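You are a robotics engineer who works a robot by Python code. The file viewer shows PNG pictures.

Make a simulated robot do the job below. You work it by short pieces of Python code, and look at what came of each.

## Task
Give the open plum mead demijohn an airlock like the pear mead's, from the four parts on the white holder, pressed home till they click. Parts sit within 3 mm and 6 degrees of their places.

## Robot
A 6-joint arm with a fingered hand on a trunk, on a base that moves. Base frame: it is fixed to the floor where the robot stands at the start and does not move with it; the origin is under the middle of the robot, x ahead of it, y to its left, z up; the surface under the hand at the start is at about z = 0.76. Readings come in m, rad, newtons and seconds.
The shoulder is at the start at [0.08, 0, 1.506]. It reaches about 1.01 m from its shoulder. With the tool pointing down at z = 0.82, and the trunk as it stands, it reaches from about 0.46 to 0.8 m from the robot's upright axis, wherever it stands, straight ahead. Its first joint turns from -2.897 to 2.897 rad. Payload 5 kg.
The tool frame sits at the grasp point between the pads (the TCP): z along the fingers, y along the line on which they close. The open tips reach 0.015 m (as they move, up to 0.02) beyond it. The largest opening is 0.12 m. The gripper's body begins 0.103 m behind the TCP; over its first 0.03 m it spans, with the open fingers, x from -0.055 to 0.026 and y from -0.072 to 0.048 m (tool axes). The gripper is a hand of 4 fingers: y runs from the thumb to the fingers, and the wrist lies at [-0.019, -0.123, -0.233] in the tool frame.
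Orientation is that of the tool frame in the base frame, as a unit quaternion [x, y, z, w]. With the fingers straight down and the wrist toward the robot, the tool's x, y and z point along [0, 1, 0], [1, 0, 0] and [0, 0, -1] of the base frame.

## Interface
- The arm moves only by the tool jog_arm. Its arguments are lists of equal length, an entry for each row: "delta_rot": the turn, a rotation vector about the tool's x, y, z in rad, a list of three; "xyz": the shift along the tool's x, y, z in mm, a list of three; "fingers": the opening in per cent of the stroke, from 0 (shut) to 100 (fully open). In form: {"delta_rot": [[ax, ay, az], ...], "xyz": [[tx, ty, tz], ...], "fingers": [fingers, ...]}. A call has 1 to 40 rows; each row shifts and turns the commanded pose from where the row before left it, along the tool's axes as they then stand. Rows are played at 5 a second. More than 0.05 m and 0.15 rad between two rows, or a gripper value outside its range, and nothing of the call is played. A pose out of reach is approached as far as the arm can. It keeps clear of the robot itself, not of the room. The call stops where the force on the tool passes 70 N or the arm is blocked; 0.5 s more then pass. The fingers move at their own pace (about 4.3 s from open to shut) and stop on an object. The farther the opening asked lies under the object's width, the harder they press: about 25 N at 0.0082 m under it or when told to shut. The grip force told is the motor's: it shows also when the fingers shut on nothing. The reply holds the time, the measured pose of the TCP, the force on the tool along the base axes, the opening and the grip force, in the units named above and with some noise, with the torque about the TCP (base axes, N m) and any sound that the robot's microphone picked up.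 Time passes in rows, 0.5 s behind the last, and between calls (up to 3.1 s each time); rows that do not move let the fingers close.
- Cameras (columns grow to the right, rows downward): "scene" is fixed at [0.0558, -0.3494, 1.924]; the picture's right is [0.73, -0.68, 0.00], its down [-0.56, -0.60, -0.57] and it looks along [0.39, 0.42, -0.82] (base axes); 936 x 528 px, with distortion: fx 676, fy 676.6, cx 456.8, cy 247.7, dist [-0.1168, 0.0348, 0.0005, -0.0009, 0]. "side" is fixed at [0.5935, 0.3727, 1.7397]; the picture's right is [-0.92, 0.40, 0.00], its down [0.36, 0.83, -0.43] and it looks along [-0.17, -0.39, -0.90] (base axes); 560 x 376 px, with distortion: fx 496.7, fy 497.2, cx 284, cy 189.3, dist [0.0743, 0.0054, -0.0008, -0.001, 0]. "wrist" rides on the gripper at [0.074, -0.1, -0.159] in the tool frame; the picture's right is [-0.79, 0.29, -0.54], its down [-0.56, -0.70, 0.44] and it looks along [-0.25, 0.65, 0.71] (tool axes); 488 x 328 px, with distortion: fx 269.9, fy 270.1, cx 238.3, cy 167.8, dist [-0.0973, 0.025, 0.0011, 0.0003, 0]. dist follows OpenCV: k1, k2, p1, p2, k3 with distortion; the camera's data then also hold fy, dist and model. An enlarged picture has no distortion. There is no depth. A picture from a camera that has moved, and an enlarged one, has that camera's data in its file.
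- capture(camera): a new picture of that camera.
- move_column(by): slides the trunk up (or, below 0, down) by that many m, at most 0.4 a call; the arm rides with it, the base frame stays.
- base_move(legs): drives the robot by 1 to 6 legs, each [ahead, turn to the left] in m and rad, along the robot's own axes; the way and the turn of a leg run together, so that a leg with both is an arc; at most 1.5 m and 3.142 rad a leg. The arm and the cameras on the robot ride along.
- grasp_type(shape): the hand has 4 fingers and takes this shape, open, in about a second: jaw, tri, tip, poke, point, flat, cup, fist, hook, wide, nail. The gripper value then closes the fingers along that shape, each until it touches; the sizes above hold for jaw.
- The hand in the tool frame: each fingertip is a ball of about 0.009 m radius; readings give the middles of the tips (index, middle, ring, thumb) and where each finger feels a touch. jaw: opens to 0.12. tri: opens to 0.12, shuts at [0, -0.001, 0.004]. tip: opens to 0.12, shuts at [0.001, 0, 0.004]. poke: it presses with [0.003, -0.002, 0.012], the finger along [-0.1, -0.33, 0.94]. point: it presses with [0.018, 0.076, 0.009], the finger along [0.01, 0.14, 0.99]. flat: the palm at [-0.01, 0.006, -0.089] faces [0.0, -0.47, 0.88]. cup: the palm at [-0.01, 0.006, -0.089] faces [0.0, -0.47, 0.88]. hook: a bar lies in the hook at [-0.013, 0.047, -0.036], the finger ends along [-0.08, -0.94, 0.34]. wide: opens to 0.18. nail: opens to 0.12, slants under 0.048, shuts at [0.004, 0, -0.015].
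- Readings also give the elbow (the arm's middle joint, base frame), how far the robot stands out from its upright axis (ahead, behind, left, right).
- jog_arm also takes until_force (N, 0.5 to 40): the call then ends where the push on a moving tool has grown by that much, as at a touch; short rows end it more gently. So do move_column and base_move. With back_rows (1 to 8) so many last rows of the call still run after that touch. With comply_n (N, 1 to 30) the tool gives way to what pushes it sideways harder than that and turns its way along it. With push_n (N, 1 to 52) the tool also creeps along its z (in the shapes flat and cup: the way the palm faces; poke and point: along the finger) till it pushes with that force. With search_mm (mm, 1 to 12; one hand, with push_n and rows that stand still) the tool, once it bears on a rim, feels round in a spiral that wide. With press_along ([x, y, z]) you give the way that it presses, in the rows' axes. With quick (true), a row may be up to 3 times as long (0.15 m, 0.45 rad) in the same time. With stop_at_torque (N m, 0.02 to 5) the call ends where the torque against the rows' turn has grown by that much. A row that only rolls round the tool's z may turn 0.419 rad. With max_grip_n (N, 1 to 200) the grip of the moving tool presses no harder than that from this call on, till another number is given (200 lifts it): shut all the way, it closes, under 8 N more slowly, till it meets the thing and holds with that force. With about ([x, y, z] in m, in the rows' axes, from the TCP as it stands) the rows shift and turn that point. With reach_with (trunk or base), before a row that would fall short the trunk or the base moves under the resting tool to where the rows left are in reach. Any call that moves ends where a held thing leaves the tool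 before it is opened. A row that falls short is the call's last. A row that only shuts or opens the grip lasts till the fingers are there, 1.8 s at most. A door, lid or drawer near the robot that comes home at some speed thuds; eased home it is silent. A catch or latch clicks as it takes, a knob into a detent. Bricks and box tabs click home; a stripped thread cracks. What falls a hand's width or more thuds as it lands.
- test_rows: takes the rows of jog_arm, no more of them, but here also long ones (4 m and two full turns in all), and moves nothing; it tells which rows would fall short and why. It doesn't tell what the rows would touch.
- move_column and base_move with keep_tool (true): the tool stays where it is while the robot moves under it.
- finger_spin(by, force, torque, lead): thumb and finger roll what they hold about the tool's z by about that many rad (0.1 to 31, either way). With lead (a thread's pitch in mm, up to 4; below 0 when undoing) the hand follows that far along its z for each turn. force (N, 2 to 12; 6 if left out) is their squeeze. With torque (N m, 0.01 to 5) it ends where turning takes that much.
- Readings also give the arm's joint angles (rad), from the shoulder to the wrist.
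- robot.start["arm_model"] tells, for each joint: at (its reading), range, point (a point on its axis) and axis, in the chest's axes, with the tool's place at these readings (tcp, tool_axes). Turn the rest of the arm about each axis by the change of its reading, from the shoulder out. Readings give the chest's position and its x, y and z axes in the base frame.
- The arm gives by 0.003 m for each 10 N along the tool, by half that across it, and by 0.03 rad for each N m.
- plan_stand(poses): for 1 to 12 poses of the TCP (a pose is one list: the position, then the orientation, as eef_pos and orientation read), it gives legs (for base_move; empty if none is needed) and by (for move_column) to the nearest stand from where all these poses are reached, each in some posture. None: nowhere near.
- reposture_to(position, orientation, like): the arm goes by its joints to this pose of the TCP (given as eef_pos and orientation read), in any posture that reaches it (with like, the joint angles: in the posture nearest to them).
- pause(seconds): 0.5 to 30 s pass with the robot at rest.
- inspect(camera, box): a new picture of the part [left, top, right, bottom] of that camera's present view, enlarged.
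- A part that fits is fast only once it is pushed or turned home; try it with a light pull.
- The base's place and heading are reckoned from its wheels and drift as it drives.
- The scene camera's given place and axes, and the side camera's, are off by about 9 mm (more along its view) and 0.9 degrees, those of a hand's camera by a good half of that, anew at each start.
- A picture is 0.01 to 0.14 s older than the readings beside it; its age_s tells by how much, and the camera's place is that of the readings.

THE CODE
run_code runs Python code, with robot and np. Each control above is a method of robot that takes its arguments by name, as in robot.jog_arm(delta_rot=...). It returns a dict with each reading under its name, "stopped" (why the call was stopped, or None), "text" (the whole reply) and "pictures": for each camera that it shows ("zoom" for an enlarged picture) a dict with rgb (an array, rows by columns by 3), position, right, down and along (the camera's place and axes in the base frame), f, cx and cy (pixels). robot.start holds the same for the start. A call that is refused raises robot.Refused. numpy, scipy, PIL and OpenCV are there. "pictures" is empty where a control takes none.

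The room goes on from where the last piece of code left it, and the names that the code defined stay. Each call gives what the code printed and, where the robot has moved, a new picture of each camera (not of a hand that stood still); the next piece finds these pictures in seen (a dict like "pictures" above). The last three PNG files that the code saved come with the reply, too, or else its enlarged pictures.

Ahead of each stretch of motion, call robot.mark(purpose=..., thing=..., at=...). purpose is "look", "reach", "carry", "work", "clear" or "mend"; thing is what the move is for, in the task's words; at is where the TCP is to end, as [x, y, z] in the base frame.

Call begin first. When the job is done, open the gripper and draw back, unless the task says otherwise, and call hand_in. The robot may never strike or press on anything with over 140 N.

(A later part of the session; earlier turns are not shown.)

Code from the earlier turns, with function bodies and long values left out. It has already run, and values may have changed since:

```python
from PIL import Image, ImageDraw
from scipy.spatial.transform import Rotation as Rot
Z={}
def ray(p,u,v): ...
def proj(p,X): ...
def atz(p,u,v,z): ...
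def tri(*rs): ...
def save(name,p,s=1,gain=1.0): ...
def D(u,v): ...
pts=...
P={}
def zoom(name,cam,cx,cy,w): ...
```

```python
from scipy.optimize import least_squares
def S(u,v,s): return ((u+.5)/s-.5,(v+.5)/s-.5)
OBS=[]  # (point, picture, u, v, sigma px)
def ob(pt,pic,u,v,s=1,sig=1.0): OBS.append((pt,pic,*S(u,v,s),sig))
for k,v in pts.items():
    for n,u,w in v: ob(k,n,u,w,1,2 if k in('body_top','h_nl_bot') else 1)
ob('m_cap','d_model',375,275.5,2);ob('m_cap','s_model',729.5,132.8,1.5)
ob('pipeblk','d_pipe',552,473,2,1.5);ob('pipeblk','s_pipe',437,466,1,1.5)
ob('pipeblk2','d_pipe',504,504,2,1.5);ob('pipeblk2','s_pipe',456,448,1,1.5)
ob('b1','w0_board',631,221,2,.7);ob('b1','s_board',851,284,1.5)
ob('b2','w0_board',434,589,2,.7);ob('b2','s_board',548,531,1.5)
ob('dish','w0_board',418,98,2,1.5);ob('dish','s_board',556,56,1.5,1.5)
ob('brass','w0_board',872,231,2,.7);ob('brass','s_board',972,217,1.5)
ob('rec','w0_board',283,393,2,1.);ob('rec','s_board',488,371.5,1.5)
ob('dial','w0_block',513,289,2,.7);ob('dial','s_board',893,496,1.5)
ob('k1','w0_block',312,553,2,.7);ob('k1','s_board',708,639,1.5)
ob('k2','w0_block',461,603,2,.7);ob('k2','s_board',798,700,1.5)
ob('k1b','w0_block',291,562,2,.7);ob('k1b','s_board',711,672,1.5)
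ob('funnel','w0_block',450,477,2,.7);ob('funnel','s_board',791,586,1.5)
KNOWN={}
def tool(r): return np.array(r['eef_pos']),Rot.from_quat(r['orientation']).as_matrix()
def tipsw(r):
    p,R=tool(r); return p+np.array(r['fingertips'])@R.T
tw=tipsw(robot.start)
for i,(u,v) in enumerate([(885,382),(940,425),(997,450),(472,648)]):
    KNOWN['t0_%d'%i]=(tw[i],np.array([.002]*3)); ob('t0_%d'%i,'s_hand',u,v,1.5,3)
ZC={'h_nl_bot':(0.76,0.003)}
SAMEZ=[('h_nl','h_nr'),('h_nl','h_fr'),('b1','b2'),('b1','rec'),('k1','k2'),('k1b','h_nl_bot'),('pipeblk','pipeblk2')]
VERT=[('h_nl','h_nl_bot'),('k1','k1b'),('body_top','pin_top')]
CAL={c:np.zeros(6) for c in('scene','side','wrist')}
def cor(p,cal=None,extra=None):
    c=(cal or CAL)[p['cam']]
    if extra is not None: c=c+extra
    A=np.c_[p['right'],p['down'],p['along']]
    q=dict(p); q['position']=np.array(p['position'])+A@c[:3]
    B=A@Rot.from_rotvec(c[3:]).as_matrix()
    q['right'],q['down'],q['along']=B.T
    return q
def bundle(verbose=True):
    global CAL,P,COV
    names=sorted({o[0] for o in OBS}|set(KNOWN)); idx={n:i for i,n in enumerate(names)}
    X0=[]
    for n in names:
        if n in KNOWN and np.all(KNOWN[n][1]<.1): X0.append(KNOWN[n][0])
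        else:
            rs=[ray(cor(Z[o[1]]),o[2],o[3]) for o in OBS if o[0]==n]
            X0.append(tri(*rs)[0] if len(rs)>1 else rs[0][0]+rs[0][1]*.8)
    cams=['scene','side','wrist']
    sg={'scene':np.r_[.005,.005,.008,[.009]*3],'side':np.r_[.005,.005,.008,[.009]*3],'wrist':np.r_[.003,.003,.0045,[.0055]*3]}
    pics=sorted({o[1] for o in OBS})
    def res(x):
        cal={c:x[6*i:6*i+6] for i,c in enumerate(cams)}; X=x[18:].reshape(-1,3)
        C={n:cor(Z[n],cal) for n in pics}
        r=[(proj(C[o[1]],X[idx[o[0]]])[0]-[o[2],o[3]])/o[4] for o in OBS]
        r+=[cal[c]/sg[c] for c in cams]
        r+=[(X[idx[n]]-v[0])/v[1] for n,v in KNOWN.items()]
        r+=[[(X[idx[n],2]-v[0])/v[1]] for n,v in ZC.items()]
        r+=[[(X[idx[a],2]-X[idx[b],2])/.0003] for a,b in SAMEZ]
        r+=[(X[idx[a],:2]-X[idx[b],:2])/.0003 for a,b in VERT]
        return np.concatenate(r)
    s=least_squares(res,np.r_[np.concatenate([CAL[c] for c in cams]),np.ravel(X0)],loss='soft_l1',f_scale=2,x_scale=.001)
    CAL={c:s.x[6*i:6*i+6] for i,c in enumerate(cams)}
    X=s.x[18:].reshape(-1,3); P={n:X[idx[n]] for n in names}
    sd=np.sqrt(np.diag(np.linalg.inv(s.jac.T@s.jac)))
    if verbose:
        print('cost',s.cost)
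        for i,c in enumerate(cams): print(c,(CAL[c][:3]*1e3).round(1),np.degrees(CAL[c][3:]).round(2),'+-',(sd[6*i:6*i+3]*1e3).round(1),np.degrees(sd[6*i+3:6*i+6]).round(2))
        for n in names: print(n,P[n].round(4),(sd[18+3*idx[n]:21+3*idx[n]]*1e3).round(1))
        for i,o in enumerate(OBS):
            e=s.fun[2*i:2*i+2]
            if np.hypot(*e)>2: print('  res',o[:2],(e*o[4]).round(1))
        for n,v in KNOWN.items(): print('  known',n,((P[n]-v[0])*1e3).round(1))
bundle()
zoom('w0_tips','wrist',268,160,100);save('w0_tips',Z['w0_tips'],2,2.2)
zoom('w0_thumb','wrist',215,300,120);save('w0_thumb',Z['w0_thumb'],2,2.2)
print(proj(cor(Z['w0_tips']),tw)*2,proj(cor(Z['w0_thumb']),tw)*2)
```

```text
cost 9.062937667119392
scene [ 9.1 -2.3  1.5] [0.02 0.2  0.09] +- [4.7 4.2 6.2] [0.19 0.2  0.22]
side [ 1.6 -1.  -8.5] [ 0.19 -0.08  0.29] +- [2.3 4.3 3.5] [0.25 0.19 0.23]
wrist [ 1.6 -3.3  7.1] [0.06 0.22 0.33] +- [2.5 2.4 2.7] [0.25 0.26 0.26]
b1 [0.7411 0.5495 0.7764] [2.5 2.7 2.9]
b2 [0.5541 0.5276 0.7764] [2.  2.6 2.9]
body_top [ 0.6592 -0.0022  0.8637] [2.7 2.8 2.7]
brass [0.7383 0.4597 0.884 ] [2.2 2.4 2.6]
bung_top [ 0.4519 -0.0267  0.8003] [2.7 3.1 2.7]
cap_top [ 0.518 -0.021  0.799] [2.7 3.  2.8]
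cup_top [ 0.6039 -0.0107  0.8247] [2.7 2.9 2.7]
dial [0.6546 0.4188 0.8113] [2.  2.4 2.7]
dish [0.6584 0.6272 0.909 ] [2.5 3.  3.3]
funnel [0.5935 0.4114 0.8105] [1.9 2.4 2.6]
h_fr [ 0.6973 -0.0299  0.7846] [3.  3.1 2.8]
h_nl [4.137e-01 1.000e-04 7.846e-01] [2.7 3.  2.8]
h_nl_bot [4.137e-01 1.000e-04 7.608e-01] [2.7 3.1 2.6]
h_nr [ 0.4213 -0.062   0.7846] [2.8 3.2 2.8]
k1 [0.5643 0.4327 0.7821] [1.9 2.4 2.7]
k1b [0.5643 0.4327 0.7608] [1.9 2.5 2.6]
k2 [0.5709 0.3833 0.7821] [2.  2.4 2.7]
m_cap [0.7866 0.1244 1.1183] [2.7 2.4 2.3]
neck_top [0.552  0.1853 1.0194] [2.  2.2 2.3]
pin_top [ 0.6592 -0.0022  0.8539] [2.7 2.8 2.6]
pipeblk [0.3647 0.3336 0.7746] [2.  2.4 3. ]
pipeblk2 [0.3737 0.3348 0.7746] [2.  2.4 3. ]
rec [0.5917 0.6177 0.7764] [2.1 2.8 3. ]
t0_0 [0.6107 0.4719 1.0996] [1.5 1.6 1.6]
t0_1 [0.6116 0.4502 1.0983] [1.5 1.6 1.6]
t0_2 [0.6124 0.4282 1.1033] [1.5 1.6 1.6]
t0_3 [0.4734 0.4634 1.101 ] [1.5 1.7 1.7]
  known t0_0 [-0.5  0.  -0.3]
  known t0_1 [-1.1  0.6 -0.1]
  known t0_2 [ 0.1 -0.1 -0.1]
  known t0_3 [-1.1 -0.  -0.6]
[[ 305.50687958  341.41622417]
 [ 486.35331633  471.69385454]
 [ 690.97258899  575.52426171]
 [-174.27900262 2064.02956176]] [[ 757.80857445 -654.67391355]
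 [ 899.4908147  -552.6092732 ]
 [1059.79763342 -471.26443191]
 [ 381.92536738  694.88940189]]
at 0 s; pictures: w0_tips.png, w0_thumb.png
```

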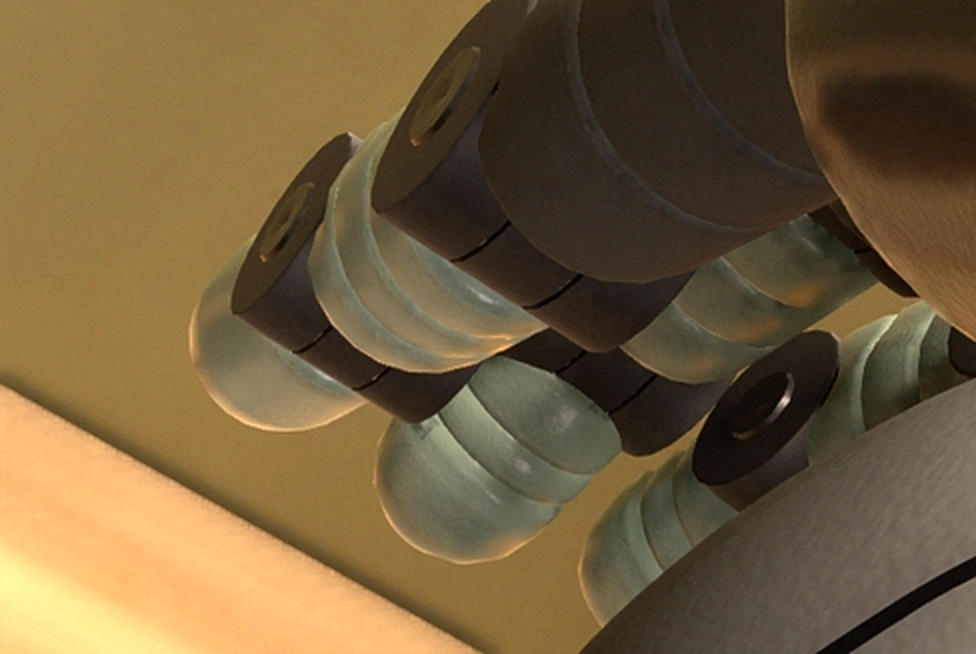

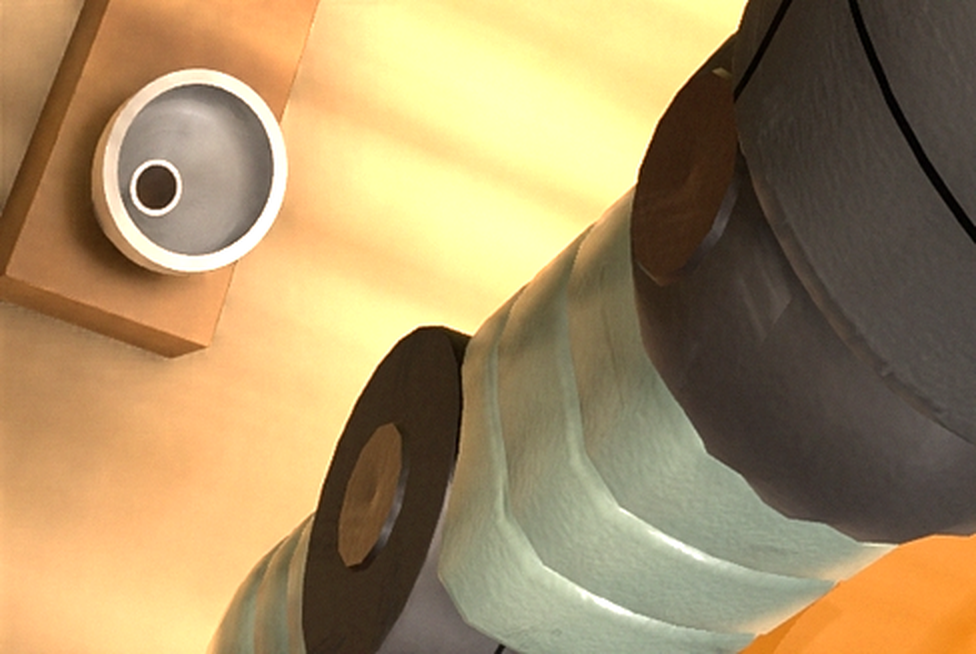

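```python
for i,(u,v) in enumerate([(280,342),(465,473),(667,573)]):
    KNOWN['t0_%d'%i]=(tw[i],np.array([.001]*3)); ob('t0_%d'%i,'w0_tips',u,v,2,2.5)
bundle()
def overlay(name,circs,s=1.5,gain=1.4,pts_=None,out=None,pic=None):
    p=pic or cor(Z[name]); a=np.clip(p['rgb'].astype(float)*gain,0,255).astype(np.uint8)
    im=Image.fromarray(a); im=im.resize((int(im.width*s),int(im.height*s)),Image.LANCZOS); d=ImageDraw.Draw(im)
    t=np.linspace(0,2*np.pi,48,endpoint=False)
    for c,r in circs:
        uv=(proj(p,np.array(c)+r*np.c_[np.cos(t),np.sin(t),0*t])+.5)*s-.5
        for u,v in uv: d.ellipse([u-1,v-1,u+1,v+1],fill=(0,255,255))
    for X in (pts_ if pts_ is not None else []):
        u,v=(proj(p,X)[0]+.5)*s-.5; d.line([u-5,v,u+5,v],fill=(255,0,255));d.line([u,v-5,u,v+5],fill=(255,0,255))
    im.save((out or name+'_o')+'.png')
def up(X,dz): return np.array(X)+[0,0,dz]
m=P['m_cap'];nz=P['neck_top'][2];hz=P['h_nl'][2]
mb=np.r_[m[:2],nz]
overlay('s_model',[(m,.0225),(up(m,-.0145),.0225),(mb,.0195),(up(mb,.016),.0195),(up(mb,.016),.007),(up(mb,-.02),.013),(up(mb,.036),.019),(up(m,-.05),.012)])
b=P['body_top'];c=P['cup_top']
overlay('s_body',[(b,.019),(b,.016),(up(b,-.06),.019),(np.r_[b[:2],hz],.007),(c,.012),(np.r_[c[:2],hz],.012)])
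overlay('s_bung',[(P['bung_top'],.0195),(np.r_[P['bung_top'][:2],hz],.0195),(P['bung_top'],.006),(P['cap_top'],.0225),(np.r_[P['cap_top'][:2],hz],.0225)])
```

```text
cost 9.893488020267988
scene [ 8.8 -2.1 -0.2] [0.03 0.24 0.08] +- [4.6 4.1 5.9] [0.18 0.19 0.22]
side [ 1.5 -1.4 -9.4] [ 0.26 -0.09  0.32] +- [2.2 4.2 3.3] [0.24 0.19 0.23]
wrist [ 3.6 -3.2  6.2] [0.03 0.22 0.33] +- [1.4 1.1 2.3] [0.22 0.26 0.25]
b1 [0.741  0.5481 0.7776] [2.  1.8 2.6]
b2 [0.5539 0.5262 0.7777] [1.5 1.6 2.6]
body_top [ 0.659  -0.0034  0.8649] [2.5 2.4 2.4]
brass [0.738  0.4582 0.8854] [1.6 1.3 1.9]
bung_top [ 0.4516 -0.028   0.8015] [2.4 2.7 2.4]
cap_top [ 0.5178 -0.0223  0.8002] [2.4 2.6 2.4]
cup_top [ 0.6037 -0.0119  0.8259] [2.4 2.5 2.3]
dial [0.6544 0.4173 0.8127] [1.5 1.4 2.1]
dish [0.6582 0.6258 0.9102] [2.1 2.2 2.9]
funnel [0.5932 0.4099 0.8119] [1.4 1.4 2.1]
h_fr [ 0.6971 -0.0312  0.7858] [2.7 2.6 2.4]
h_nl [ 0.4134 -0.0011  0.7858] [2.4 2.6 2.4]
h_nl_bot [ 0.4134 -0.0011  0.762 ] [2.4 2.6 2.2]
h_nr [ 0.421  -0.0633  0.7858] [2.6 2.9 2.4]
k1 [0.5641 0.4312 0.7835] [1.4 1.5 2.1]
k1b [0.5641 0.4313 0.762 ] [1.4 1.5 2.2]
k2 [0.5706 0.3819 0.7835] [1.4 1.5 2.1]
m_cap [0.7865 0.1234 1.1192] [2.5 2.  2. ]
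neck_top [0.5518 0.1843 1.0203] [1.7 1.7 2. ]
pin_top [ 0.659  -0.0035  0.8551] [2.5 2.4 2.2]
pipeblk [0.3645 0.3325 0.7755] [1.7 1.9 2.9]
pipeblk2 [0.3736 0.3337 0.7755] [1.7 1.9 2.9]
rec [0.5915 0.6163 0.7776] [1.7 2.  2.6]
t0_0 [0.6111 0.4721 1.0996] [0.8 0.7 0.8]
t0_1 [0.6122 0.4497 1.0985] [0.8 0.7 0.8]
t0_2 [0.6125 0.4283 1.1032] [0.8 0.7 0.8]
t0_3 [0.4736 0.4633 1.101 ] [1.4 1.6 1.6]
  known t0_0 [-0.1  0.2 -0.3]
  known t0_1 [-0.5  0.1  0.1]
  known t0_2 [ 0.2  0.  -0.2]
  known t0_3 [-0.9 -0.1 -0.6]
at 0 s; pictures: s_model_o.png, s_body_o.png, s_bung_o.png
```

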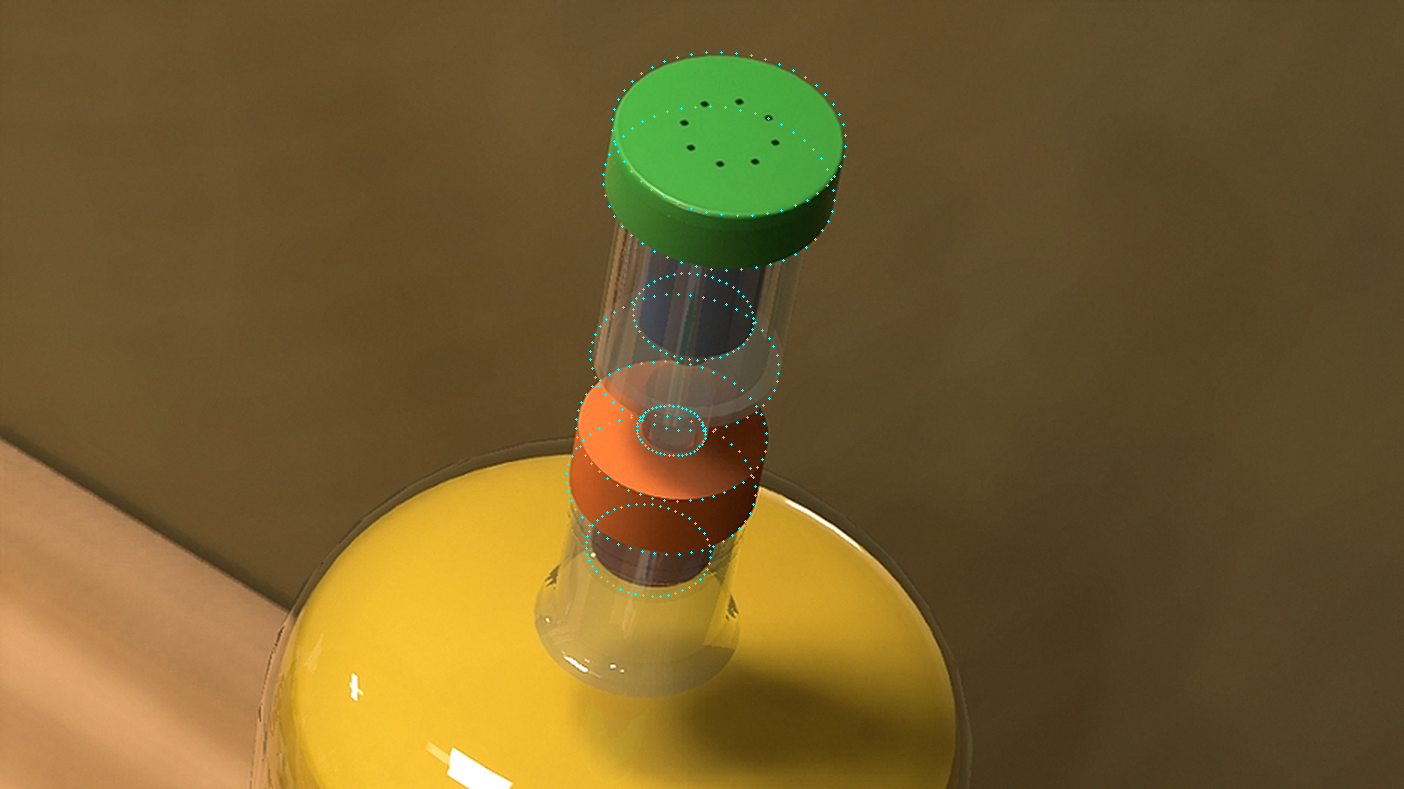

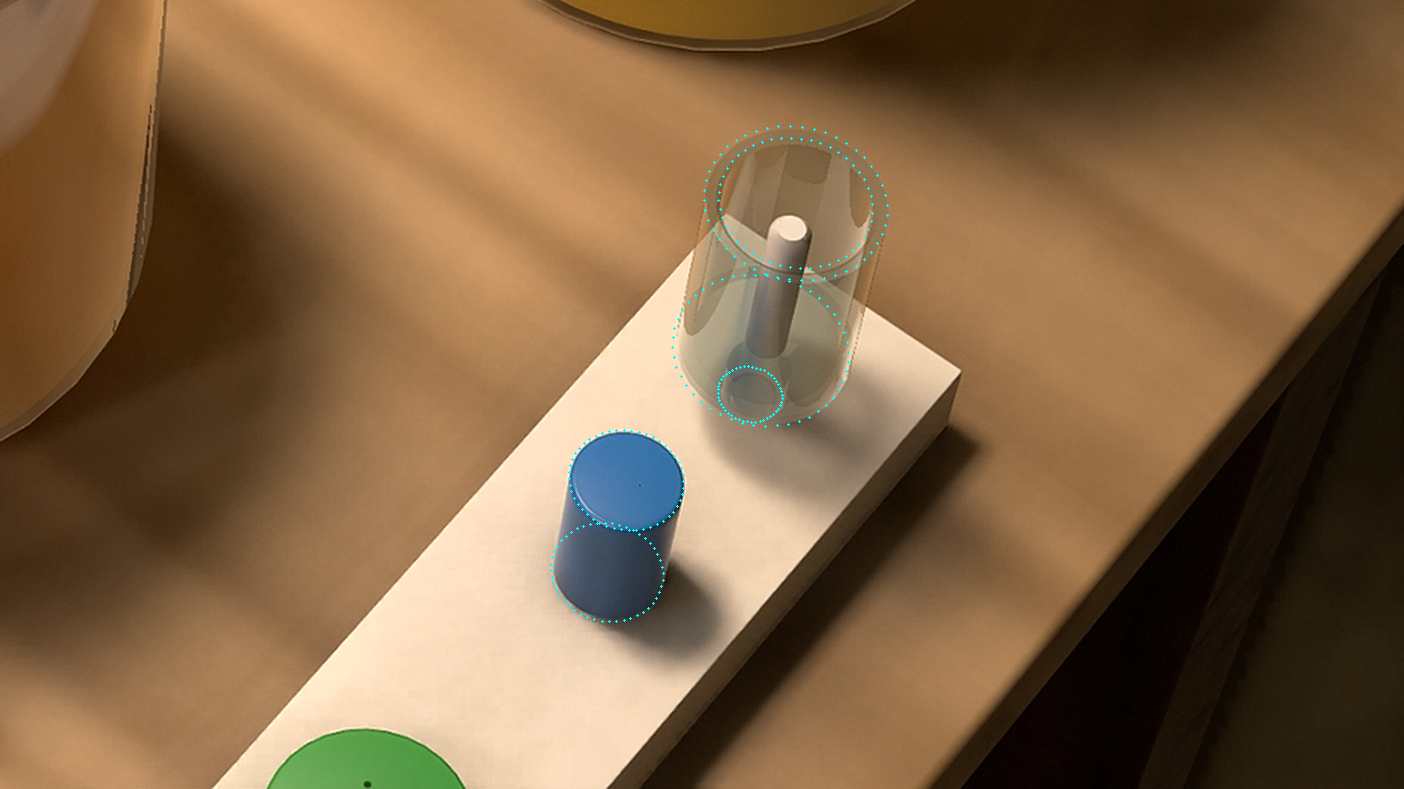

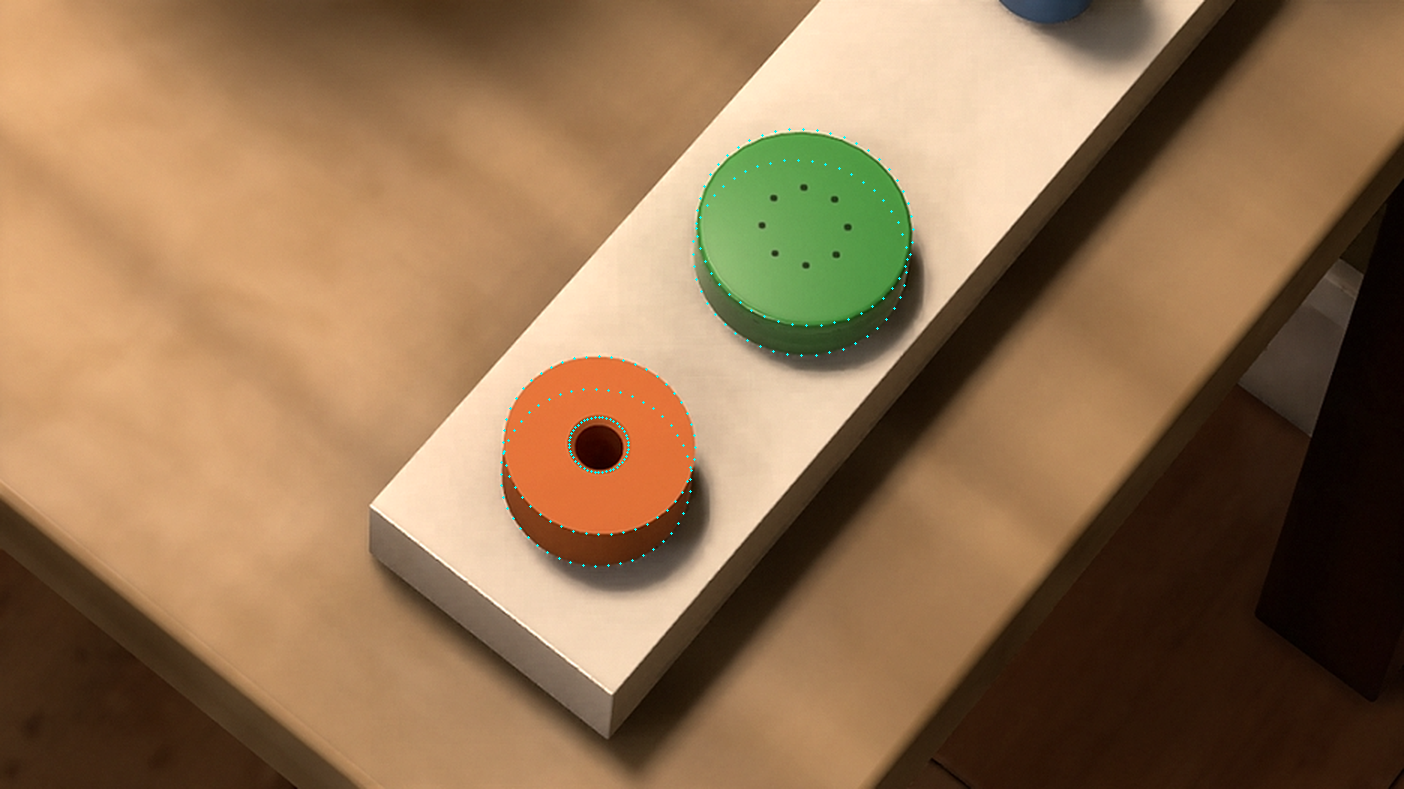

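```python
AM=robot.start['arm_model']; q0=np.array(AM['at']); PT=np.array(AM['point']); AX=np.array(AM['axis']); RG=np.array(AM['range'])
JI=[0,1,3,4,5,6]
def fk(q,chest=np.array([0,0,1.5058])):
    R=np.eye(3);t=np.zeros(3);pts_=[]
    for i in range(7):
        pts_.append(R@PT[i]+t+chest)
        if i==2: continue
        Ri=Rot.from_rotvec(AX[i]/np.linalg.norm(AX[i])*(q[i]-q0[i])).as_matrix()
        t=t+R@(PT[i]-Ri@PT[i]);R=R@Ri
    return R@np.array(AM['tcp'])+t+chest,R@np.array(AM['tool_axes']).T,np.array(pts_)
R0=np.array([[0,1,0],[1,0,0],[0,0,-1.]])
def RY(deg): return Rot.from_euler('z',deg,degrees=True).as_matrix()@R0
def ik(p,R,qs=q0,chest=np.array([0,0,1.5058])):
    def f(x):
        q=np.zeros(7);q[JI]=x;a,B,_=fk(q,chest)
        return np.r_[a-p,.3*Rot.from_matrix(B@R.T).as_rotvec()]
    s=least_squares(f,np.clip(np.array(qs)[JI],RG[JI,0]+1e-4,RG[JI,1]-1e-4),bounds=(RG[JI,0],RG[JI,1]))
    q=np.zeros(7);q[JI]=s.x
    return q,np.linalg.norm(s.fun)
for yaw in [-45,0,30,45,60,75,97]:
    print('yaw',yaw)
    for n,p in [('bung',up(P['bung_top'],-.002)),('cap',P['cap_top']),('cup',P['cup_top']),('body',up(P['body_top'],-.03)),('via',np.array([.46,0,1.08])),('neck',up(P['neck_top'],.015)),('top',up(P['neck_top'],.15))]:
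        q,e=ik(p,RY(yaw)); _,_,J=fk(q)
        print('  ',n,q.round(2),round(e,4),'elbow',J[3].round(2),'wrist',J[5].round(2))
```

```text
yaw -45
   bung [-0.17 -0.24  0.    1.72 -0.57 -1.14  1.1 ] 0.0 elbow [ 0.02 -0.01  1.1 ] wrist [0.35 0.05 1.03]
   cap [-0.15 -0.08  0.    1.58 -0.56 -1.14  1.08] 0.0 elbow [0.08 0.   1.1 ] wrist [0.42 0.05 1.03]
   cup [-0.14  0.12  0.    1.42 -0.55 -1.18  1.05] 0.0 elbow [0.17 0.01 1.11] wrist [0.5  0.06 1.06]
   body [-0.15  0.27  0.    1.25 -0.55 -1.16  1.06] 0.0 elbow [0.22 0.02 1.12] wrist [0.56 0.07 1.07]
   via [-0.26 -0.04  0.    2.4  -0.59 -1.94  0.7 ] 0.0 elbow [0.1  0.01 1.1 ] wrist [0.36 0.07 1.31]
   neck [-0.61  0.26  0.    1.86 -0.68 -1.91  1.09] 0.0 elbow [0.2  0.08 1.12] wrist [0.45 0.26 1.27]
   top [-0.61  0.37  0.    2.04 -0.78 -2.01  0.87] 0.0448 elbow [0.23 0.1  1.14] wrist [0.44 0.25 1.37]
yaw 0
   bung [ 0.19 -0.29  0.    1.77  0.15 -0.84 -0.25] 0.0 elbow [0.   0.02 1.11] wrist [ 0.33 -0.05  1.03]
   cap [ 0.13 -0.14  0.    1.64  0.1  -0.86 -0.17] 0.0 elbow [0.06 0.   1.1 ] wrist [ 0.39 -0.04  1.03]
   cup [ 0.08  0.06  0.    1.5   0.06 -0.91 -0.1 ] 0.0 elbow [ 0.14 -0.    1.1 ] wrist [ 0.48 -0.03  1.06]
   body [ 0.05  0.2   0.    1.35  0.04 -0.9  -0.06] 0.0 elbow [ 0.2  -0.01  1.11] wrist [ 0.54 -0.02  1.07]
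   via [ 0.07 -0.11  0.    2.48  0.05 -1.72 -0.05] 0.0 elbow [0.07 0.   1.1 ] wrist [ 0.34 -0.02  1.31]
   neck [-0.44  0.11  0.    2.06 -0.26 -1.58  0.36] 0.0 elbow [0.16 0.04 1.11] wrist [0.43 0.16 1.27]
   top [-0.44  0.34  0.    2.24 -0.28 -1.97  0.25] 0.0 elbow [0.24 0.07 1.14] wrist [0.43 0.16 1.4 ]
yaw 30
   bung [ 0.37 -0.2   0.    1.68  0.55 -1.11 -1.04] 0.0 elbow [0.04 0.01 1.1 ] wrist [ 0.35 -0.11  1.03]
   cap [ 0.29 -0.05  0.    1.54  0.52 -1.08 -0.96] 0.0 elbow [ 0.1  -0.01  1.1 ] wrist [ 0.42 -0.1   1.03]
   cup [ 0.21  0.15  0.    1.39  0.47 -1.08 -0.86] 0.0 elbow [ 0.18 -0.02  1.11] wrist [ 0.51 -0.09  1.06]
   body [ 0.17  0.29  0.    1.23  0.46 -1.04 -0.83] 0.0 elbow [ 0.23 -0.03  1.13] wrist [ 0.56 -0.08  1.07]
   via [ 0.27 -0.03  0.    2.39  0.46 -1.85 -0.55] 0.0 elbow [ 0.11 -0.01  1.1 ] wrist [ 0.36 -0.08  1.31]
   neck [-0.28  0.12  0.    2.05  0.15 -1.55 -0.2 ] 0.0 elbow [0.16 0.02 1.11] wrist [0.45 0.11 1.27]
   top [-0.28  0.35  0.    2.23  0.16 -1.94 -0.14] 0.0 elbow [0.25 0.05 1.14] wrist [0.45 0.11 1.4 ]
yaw 45
   bung [ 0.41 -0.12  0.    1.62  0.62 -1.28 -1.31] 0.0 elbow [0.07 0.   1.1 ] wrist [ 0.38 -0.13  1.03]
   cap [ 0.32  0.03  0.    1.46  0.61 -1.23 -1.24] 0.0 elbow [ 0.13 -0.02  1.1 ] wrist [ 0.44 -0.12  1.03]
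   cup [ 0.24  0.22  0.    1.29  0.58 -1.21 -1.16] 0.0 elbow [ 0.2  -0.03  1.12] wrist [ 0.53 -0.11  1.06]
   body [ 0.2   0.37  0.    1.11  0.58 -1.15 -1.14] 0.0 elbow [ 0.26 -0.04  1.14] wrist [ 0.59 -0.1   1.07]
   via [ 0.32  0.04  0.    2.31  0.62 -1.95 -0.75] 0.0 elbow [ 0.13 -0.02  1.1 ] wrist [ 0.39 -0.1   1.31]
   neck [-0.21  0.16  0.    2.    0.33 -1.6  -0.47] 0.0 elbow [0.18 0.02 1.11] wrist [0.48 0.08 1.27]
   top [-0.21  0.38  0.    2.17  0.36 -1.97 -0.33] 0.0 elbow [0.26 0.04 1.14] wrist [0.48 0.08 1.4 ]
yaw 60
   bung [ 0.41 -0.04  0.    1.54  0.65 -1.44 -1.53] 0.0 elbow [ 0.1  -0.01  1.1 ] wrist [ 0.41 -0.14  1.03]
   cap [ 0.34  0.11  0.    1.36  0.65 -1.38 -1.48] 0.0 elbow [ 0.16 -0.03  1.11] wrist [ 0.47 -0.14  1.03]
   cup [ 0.26  0.31  0.    1.16  0.64 -1.34 -1.42] 0.0 elbow [ 0.24 -0.04  1.13] wrist [ 0.56 -0.13  1.06]
   body [ 0.22  0.47  0.    0.94  0.65 -1.26 -1.42] 0.0 elbow [ 0.29 -0.05  1.16] wrist [ 0.61 -0.12  1.07]
   via [ 0.33  0.08  0.    2.23  0.72 -2.01 -0.95] 0.0132 elbow [ 0.15 -0.02  1.1 ] wrist [ 0.41 -0.11  1.3 ]
   neck [-0.16  0.22  0.    1.92  0.49 -1.68 -0.72] 0.0 elbow [0.2  0.02 1.12] wrist [0.51 0.07 1.27]
   top [-0.16  0.42  0.    2.09  0.54 -2.01 -0.53] 0.0007 elbow [0.28 0.03 1.15] wrist [0.51 0.07 1.4 ]
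yaw 75
   bung [ 0.4   0.04  0.    1.45  0.64 -1.58 -1.73] 0.0 elbow [ 0.13 -0.02  1.1 ] wrist [ 0.44 -0.15  1.03]
   cap [ 0.33  0.19  0.    1.25  0.64 -1.51 -1.7 ] 0.0 elbow [ 0.19 -0.04  1.11] wrist [ 0.5  -0.15  1.03]
   cup [ 0.26  0.41  0.    1.01  0.65 -1.45 -1.66] 0.0 elbow [ 0.27 -0.05  1.15] wrist [ 0.59 -0.14  1.06]
   body [ 0.22  0.6   0.    0.72  0.66 -1.34 -1.69] 0.0 elbow [ 0.33 -0.06  1.19] wrist [ 0.65 -0.13  1.07]
   via [ 0.31  0.09  0.    2.15  0.78 -2.01 -1.16] 0.0439 elbow [ 0.15 -0.02  1.1 ] wrist [ 0.43 -0.11  1.28]
   neck [-0.13  0.29  0.    1.83  0.61 -1.79 -0.94] 0.0 elbow [0.23 0.02 1.13] wrist [0.54 0.06 1.27]
   top [-0.13  0.45  0.    1.99  0.69 -2.01 -0.73] 0.0177 elbow [0.29 0.03 1.16] wrist [0.54 0.06 1.39]
yaw 97
   bung [ 0.35  0.15  0.    1.31  0.58 -1.75 -2.02] 0.0 elbow [ 0.17 -0.03  1.11] wrist [ 0.49 -0.15  1.03]
   cap [ 0.29  0.32  0.    1.07  0.59 -1.67 -2.01] 0.0 elbow [ 0.24 -0.05  1.13] wrist [ 0.55 -0.14  1.03]
   cup [ 0.23  0.58  0.    0.72  0.6  -1.56 -2.01] 0.0 elbow [ 0.33 -0.06  1.19] wrist [ 0.64 -0.13  1.06]
   body [ 0.2   0.86  0.    0.21  0.63 -1.33 -2.12] 0.0096 elbow [ 0.41 -0.07  1.27] wrist [ 0.68 -0.12  1.07]
   via [ 0.25  0.1   0.    2.04  0.79 -2.01 -1.46] 0.0945 elbow [ 0.16 -0.02  1.1 ] wrist [ 0.45 -0.1   1.26]
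   neck [-0.13  0.39  0.    1.66  0.7  -1.95 -1.26] 0.0 elbow [0.27 0.02 1.14] wrist [0.59 0.06 1.27]
   top [-0.12  0.48  0.    1.83  0.83 -2.01 -1.04] 0.055 elbow [0.3  0.03 1.16] wrist [0.58 0.06 1.37]
at 0 s; pictures: none, as the robot has not moved
```

```python
from scipy.interpolate import CubicSpline, PchipInterpolator
from scipy.spatial.transform import Slerp
CMD={'p':np.array(robot.start['eef_pos']),'R':R0.copy(),'f':100.}
LOG=[]
def rows_from(poses,fing,p=None,R=None):
    p=CMD['p'] if p is None else p; R=CMD['R'] if R is None else R
    xyz=[];rot=[]
    for a,B in poses:
        xyz.append((R.T@(a-p)*1e3).tolist()); rot.append(Rot.from_matrix(R.T@B).as_rotvec().tolist()); p,R=a,B
    if np.isscalar(fing): fing=[fing]*len(xyz)
    return dict(xyz=xyz,delta_rot=rot,fingers=[float(f) for f in fing])
def path(wps,R1=None,v=0.2,rs=(0,1),n=None):
    W=np.array([CMD['p']]+[np.array(w,float) for w in wps]); R1=CMD['R'] if R1 is None else R1
    s=np.r_[0,np.cumsum(np.linalg.norm(np.diff(W,axis=0),axis=1))]
    sp=PchipInterpolator(s,W); d=sp(np.linspace(0,s[-1],400)); L=np.r_[0,np.cumsum(np.linalg.norm(np.diff(d,axis=0),axis=1))]
    n=n or max(3,int(np.ceil(L[-1]/(v*.2)))+3)
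    k=np.arange(n)+.5; w=np.minimum(1,np.minimum(k,n-k)/3.); u=np.cumsum(w)/w.sum()
    sl=Slerp([0,1],Rot.from_matrix([CMD['R'],R1])); out=[]
    for x in u:
        a=np.array([np.interp(x*L[-1],L,d[:,i]) for i in range(3)])
        y=np.clip((x-rs[0])/(rs[1]-rs[0]),0,1); y=y*y*(3-2*y)
        out.append((a,sl(min(max(y,0),1)).as_matrix()))
    return out
def play(poses,fing=None,**kw):
    global last
    fing=CMD['f'] if fing is None else fing
    rw=rows_from(poses,fing); r=robot.jog_arm(**rw,**kw); last=r; LOG.append(r)
    CMD['p'],CMD['R']=poses[-1][0].copy(),poses[-1][1].copy(); CMD['f']=rw['fingers'][-1]
    p,R=tool(r)
    print(r['text']); print('stopped:',r['stopped'],'| meas-cmd mm',((p-CMD['p'])*1e3).round(1),'rot deg',np.degrees(Rot.from_matrix(R@CMD['R'].T).as_rotvec()).round(2))
    if r['stopped'] or 'push_n' in kw or 'comply_n' in kw: CMD['p']=p
    return r
robot.mark(purpose='reach',thing='orange bung on the white holder',at=P['bung_top'].round(4).tolist())
r=robot.grasp_type(shape='tri'); print(r['text']); last=r
B=P['bung_top']
pp=path([[.50,.18,1.09],[B[0]+.004,B[1]+.015,.99],up(B,.05)],RY(-45),rs=(.3,.95))
print(len(pp)); print(robot.test_rows(**rows_from(pp,46))['text'])
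q=q0
for a,Rm in pp:
    q,e=ik(a,Rm,q); print(a.round(3),q.round(2),round(e,4))
```

```text
time_s: 0.9
eef_pos: [0.5433, 0.4638, 1.1034]
orientation: [0.708, 0.707, 0.0, 0.001]
ft_force: [-0.2, 0.2, 0.1]
ft_torque: [0.01, -0.02, -0.01]
width: 0.1186
finger_force: 0.0
shape: tri
fingertips: [[0.0106, 0.0684, 0.0042], [-0.0108, 0.0686, 0.0051], [-0.0329, -0.0084, -0.063], [-0.0002, -0.0695, 0.0014]]
joint angles: [-0.92, 0.576, 0.0, 1.569, -0.504, -1.698, 0.738]
elbow: [0.2344, 0.2035, 1.1845]
trunk travel left (down, up): [-0.785, 0.055]
robot x, y, heading: [-0.0031, -0.0007, -0.001]
stands out: [0.635, 0.296, 0.556, 0.338]
chest position: [-0.0004, -0.0001, 1.5058]
chest axes: [[1.0, 0.0, 0.0], [0.0, 1.0, -0.0002], [0.0, 0.0002, 1.0]]
20
every row is in reach
fingertips at the last pose, as now bent (base frame): [[0.507, -0.067, 0.849], [0.492, -0.083, 0.848], [0.422, -0.044, 0.916], [0.402, 0.023, 0.851]]
[0.543 0.458 1.103] [-0.91  0.56  0.    1.59 -0.5  -1.7   0.73] 0.0
[0.54  0.438 1.103] [-0.89  0.52  0.    1.66 -0.49 -1.72  0.7 ] 0.0
[0.536 0.406 1.103] [-0.86  0.47  0.    1.76 -0.48 -1.75  0.66] 0.0
[0.531 0.368 1.102] [-0.82  0.4   0.    1.87 -0.46 -1.77  0.61] 0.0
[0.525 0.33  1.1  ] [-0.77  0.33  0.    1.97 -0.44 -1.79  0.55] 0.0
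[0.519 0.292 1.098] [-0.71  0.27  0.    2.07 -0.41 -1.8   0.5 ] 0.0
[0.513 0.254 1.096] [-0.65  0.21  0.    2.15 -0.38 -1.8   0.45] 0.0
[0.507 0.216 1.093] [-0.59  0.15  0.    2.22 -0.37 -1.81  0.43] 0.0
[0.5   0.178 1.09 ] [-0.52  0.1   0.    2.28 -0.37 -1.81  0.43] 0.0
[0.492 0.141 1.083] [-0.46  0.04  0.    2.32 -0.38 -1.8   0.44] 0.0
[0.484 0.104 1.072] [-0.4  -0.02  0.    2.35 -0.4  -1.79  0.48] 0.0
[0.476 0.069 1.058] [-0.34 -0.07  0.    2.36 -0.42 -1.76  0.53] 0.0
[0.468 0.036 1.041] [-0.28 -0.13  0.    2.35 -0.43 -1.71  0.58] 0.0
[0.46  0.006 1.018] [-0.21 -0.18  0.    2.32 -0.45 -1.65  0.65] 0.0
[ 0.455 -0.014  0.986] [-0.18 -0.22  0.    2.26 -0.47 -1.58  0.73] 0.0
[ 0.453 -0.021  0.948] [-0.17 -0.24  0.    2.16 -0.5  -1.5   0.84] 0.0
[ 0.452 -0.026  0.909] [-0.17 -0.25  0.    2.06 -0.52 -1.41  0.93] 0.0
[ 0.452 -0.028  0.877] [-0.17 -0.26  0.    1.97 -0.53 -1.33  0.98] 0.0
[ 0.452 -0.028  0.858] [-0.17 -0.26  0.    1.91 -0.54 -1.28  1.01] 0.0
[ 0.452 -0.028  0.852] [-0.17 -0.26  0.    1.89 -0.54 -1.27  1.02] 0.0
at 1 s; pictures: scene, wrist, side
```

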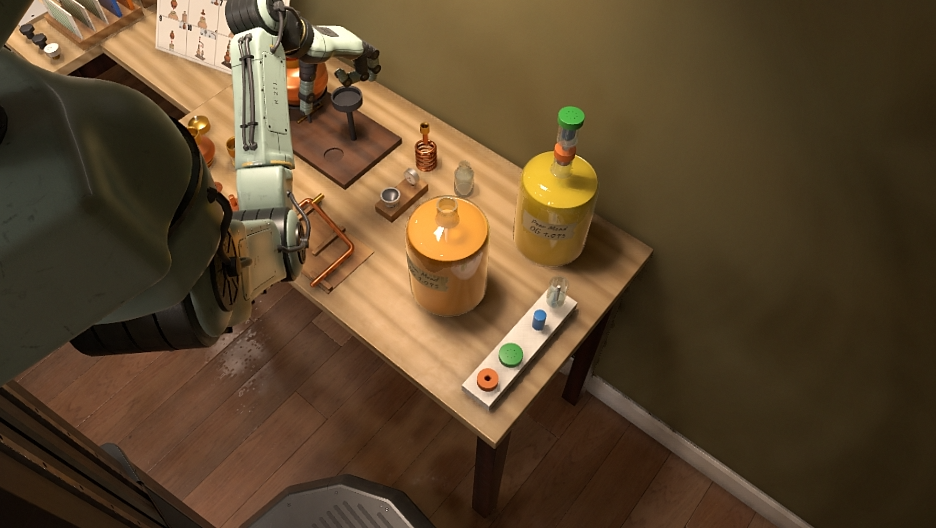

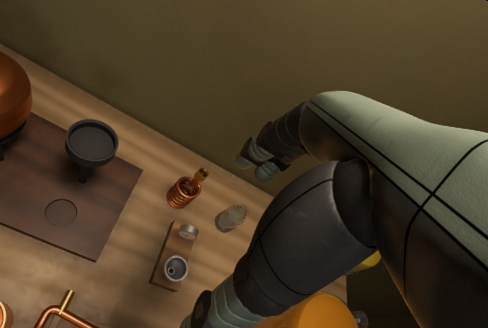

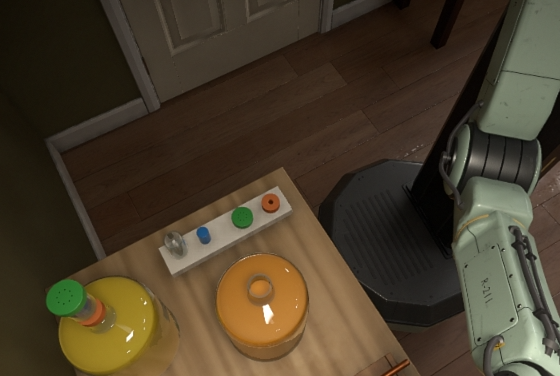

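```python
pp=path([[.50,.18,1.09],[B[0]+.004,B[1]+.015,.99],up(B,.04)],RY(-45),rs=(.3,.95))
print(robot.test_rows(**rows_from(pp+[(up(B,-.003),RY(-45))],45))['text'])
r=play(pp,np.maximum(45,np.linspace(96,30,len(pp))))
```

```text
every row is in reach
fingertips at the last pose, as now bent (base frame): [[0.507, -0.067, 0.796], [0.492, -0.083, 0.795], [0.422, -0.044, 0.863], [0.402, 0.023, 0.798]]
time_s: 5.3
eef_pos: [0.4514, -0.027, 0.8422]
orientation: [0.923, 0.385, -0.001, -0.002]
ft_force: [-0.2, 0.0, -0.2]
ft_torque: [0.01, 0.01, 0.0]
width: 0.0525
finger_force: 0.1
shape: tri
fingertips: [[0.0106, 0.036, 0.0052], [-0.0109, 0.0366, 0.0041], [-0.033, -0.0084, -0.0656], [0.0002, -0.0368, 0.0043]]
joint angles: [-0.166, -0.258, 0.0, 1.866, -0.539, -1.244, 1.026]
elbow: [0.0147, -0.0101, 1.1042]
joints allow a turn about the tool's z of: [1.222, -0.175]
trunk travel left (down, up): [-0.785, 0.055]
robot x, y, heading: [-0.0031, -0.0007, -0.001]
stands out: [0.514, 0.296, 0.338, 0.338]
chest position: [-0.0003, -0.0003, 1.5058]
chest axes: [[1.0, 0.0, -0.0001], [0.0, 1.0, 0.0], [0.0001, 0.0, 1.0]]
stopped: None | meas-cmd mm [-0.2  1.   0.7] rot deg [0.17 0.19 0.28]
at 5 s; pictures: scene, wrist, side
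```

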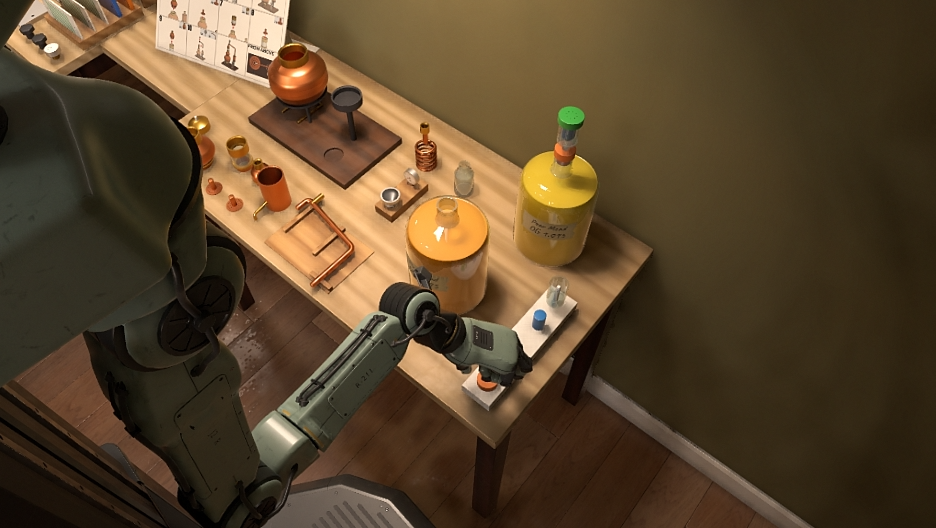

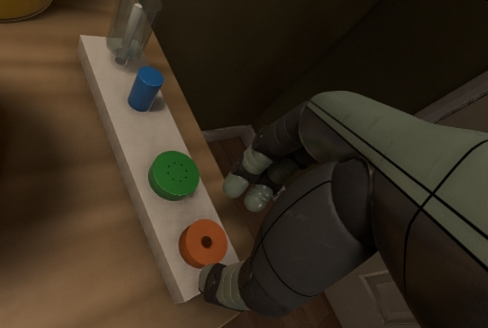

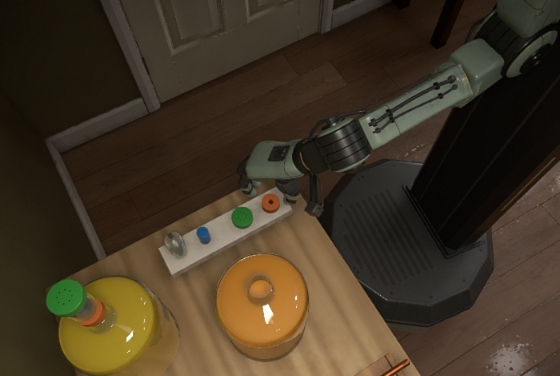

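```python
r1=last; tw1=tipsw(r1)
zoom('w1_a','wrist',205,225,250);overlay('w1_a',[(P['bung_top'],.0195),(P['cap_top'],.022)],2.5,2,pts_=list(tw1)+[P['h_nl']])
zoom('w1_b','wrist',125,62,185);overlay('w1_b',[(P['cup_top'],.0117)],2.5,2,pts_=[P['pin_top'],P['h_fr']])
zoom('d1','side',268,190,94);overlay('d1',[],2,2,pts_=tw1)
print(proj(cor(Z['w1_a']),tw1)*2.5,proj(cor(Z['d1']),tw1)*2)
```

```text
[[ 748.24004802  225.39212951]
 [ 849.50830358  285.84354994]
 [1248.1401072   471.92660477]
 [ 653.5810182   666.37649412]] [[367.49281957 419.40349893]
 [412.18911365 309.83964076]
 [696.27317783  92.91131204]
 [787.94836982 504.07880622]]
at 5 s; pictures: w1_a_o.png, w1_b_o.png, d1_o.png
```

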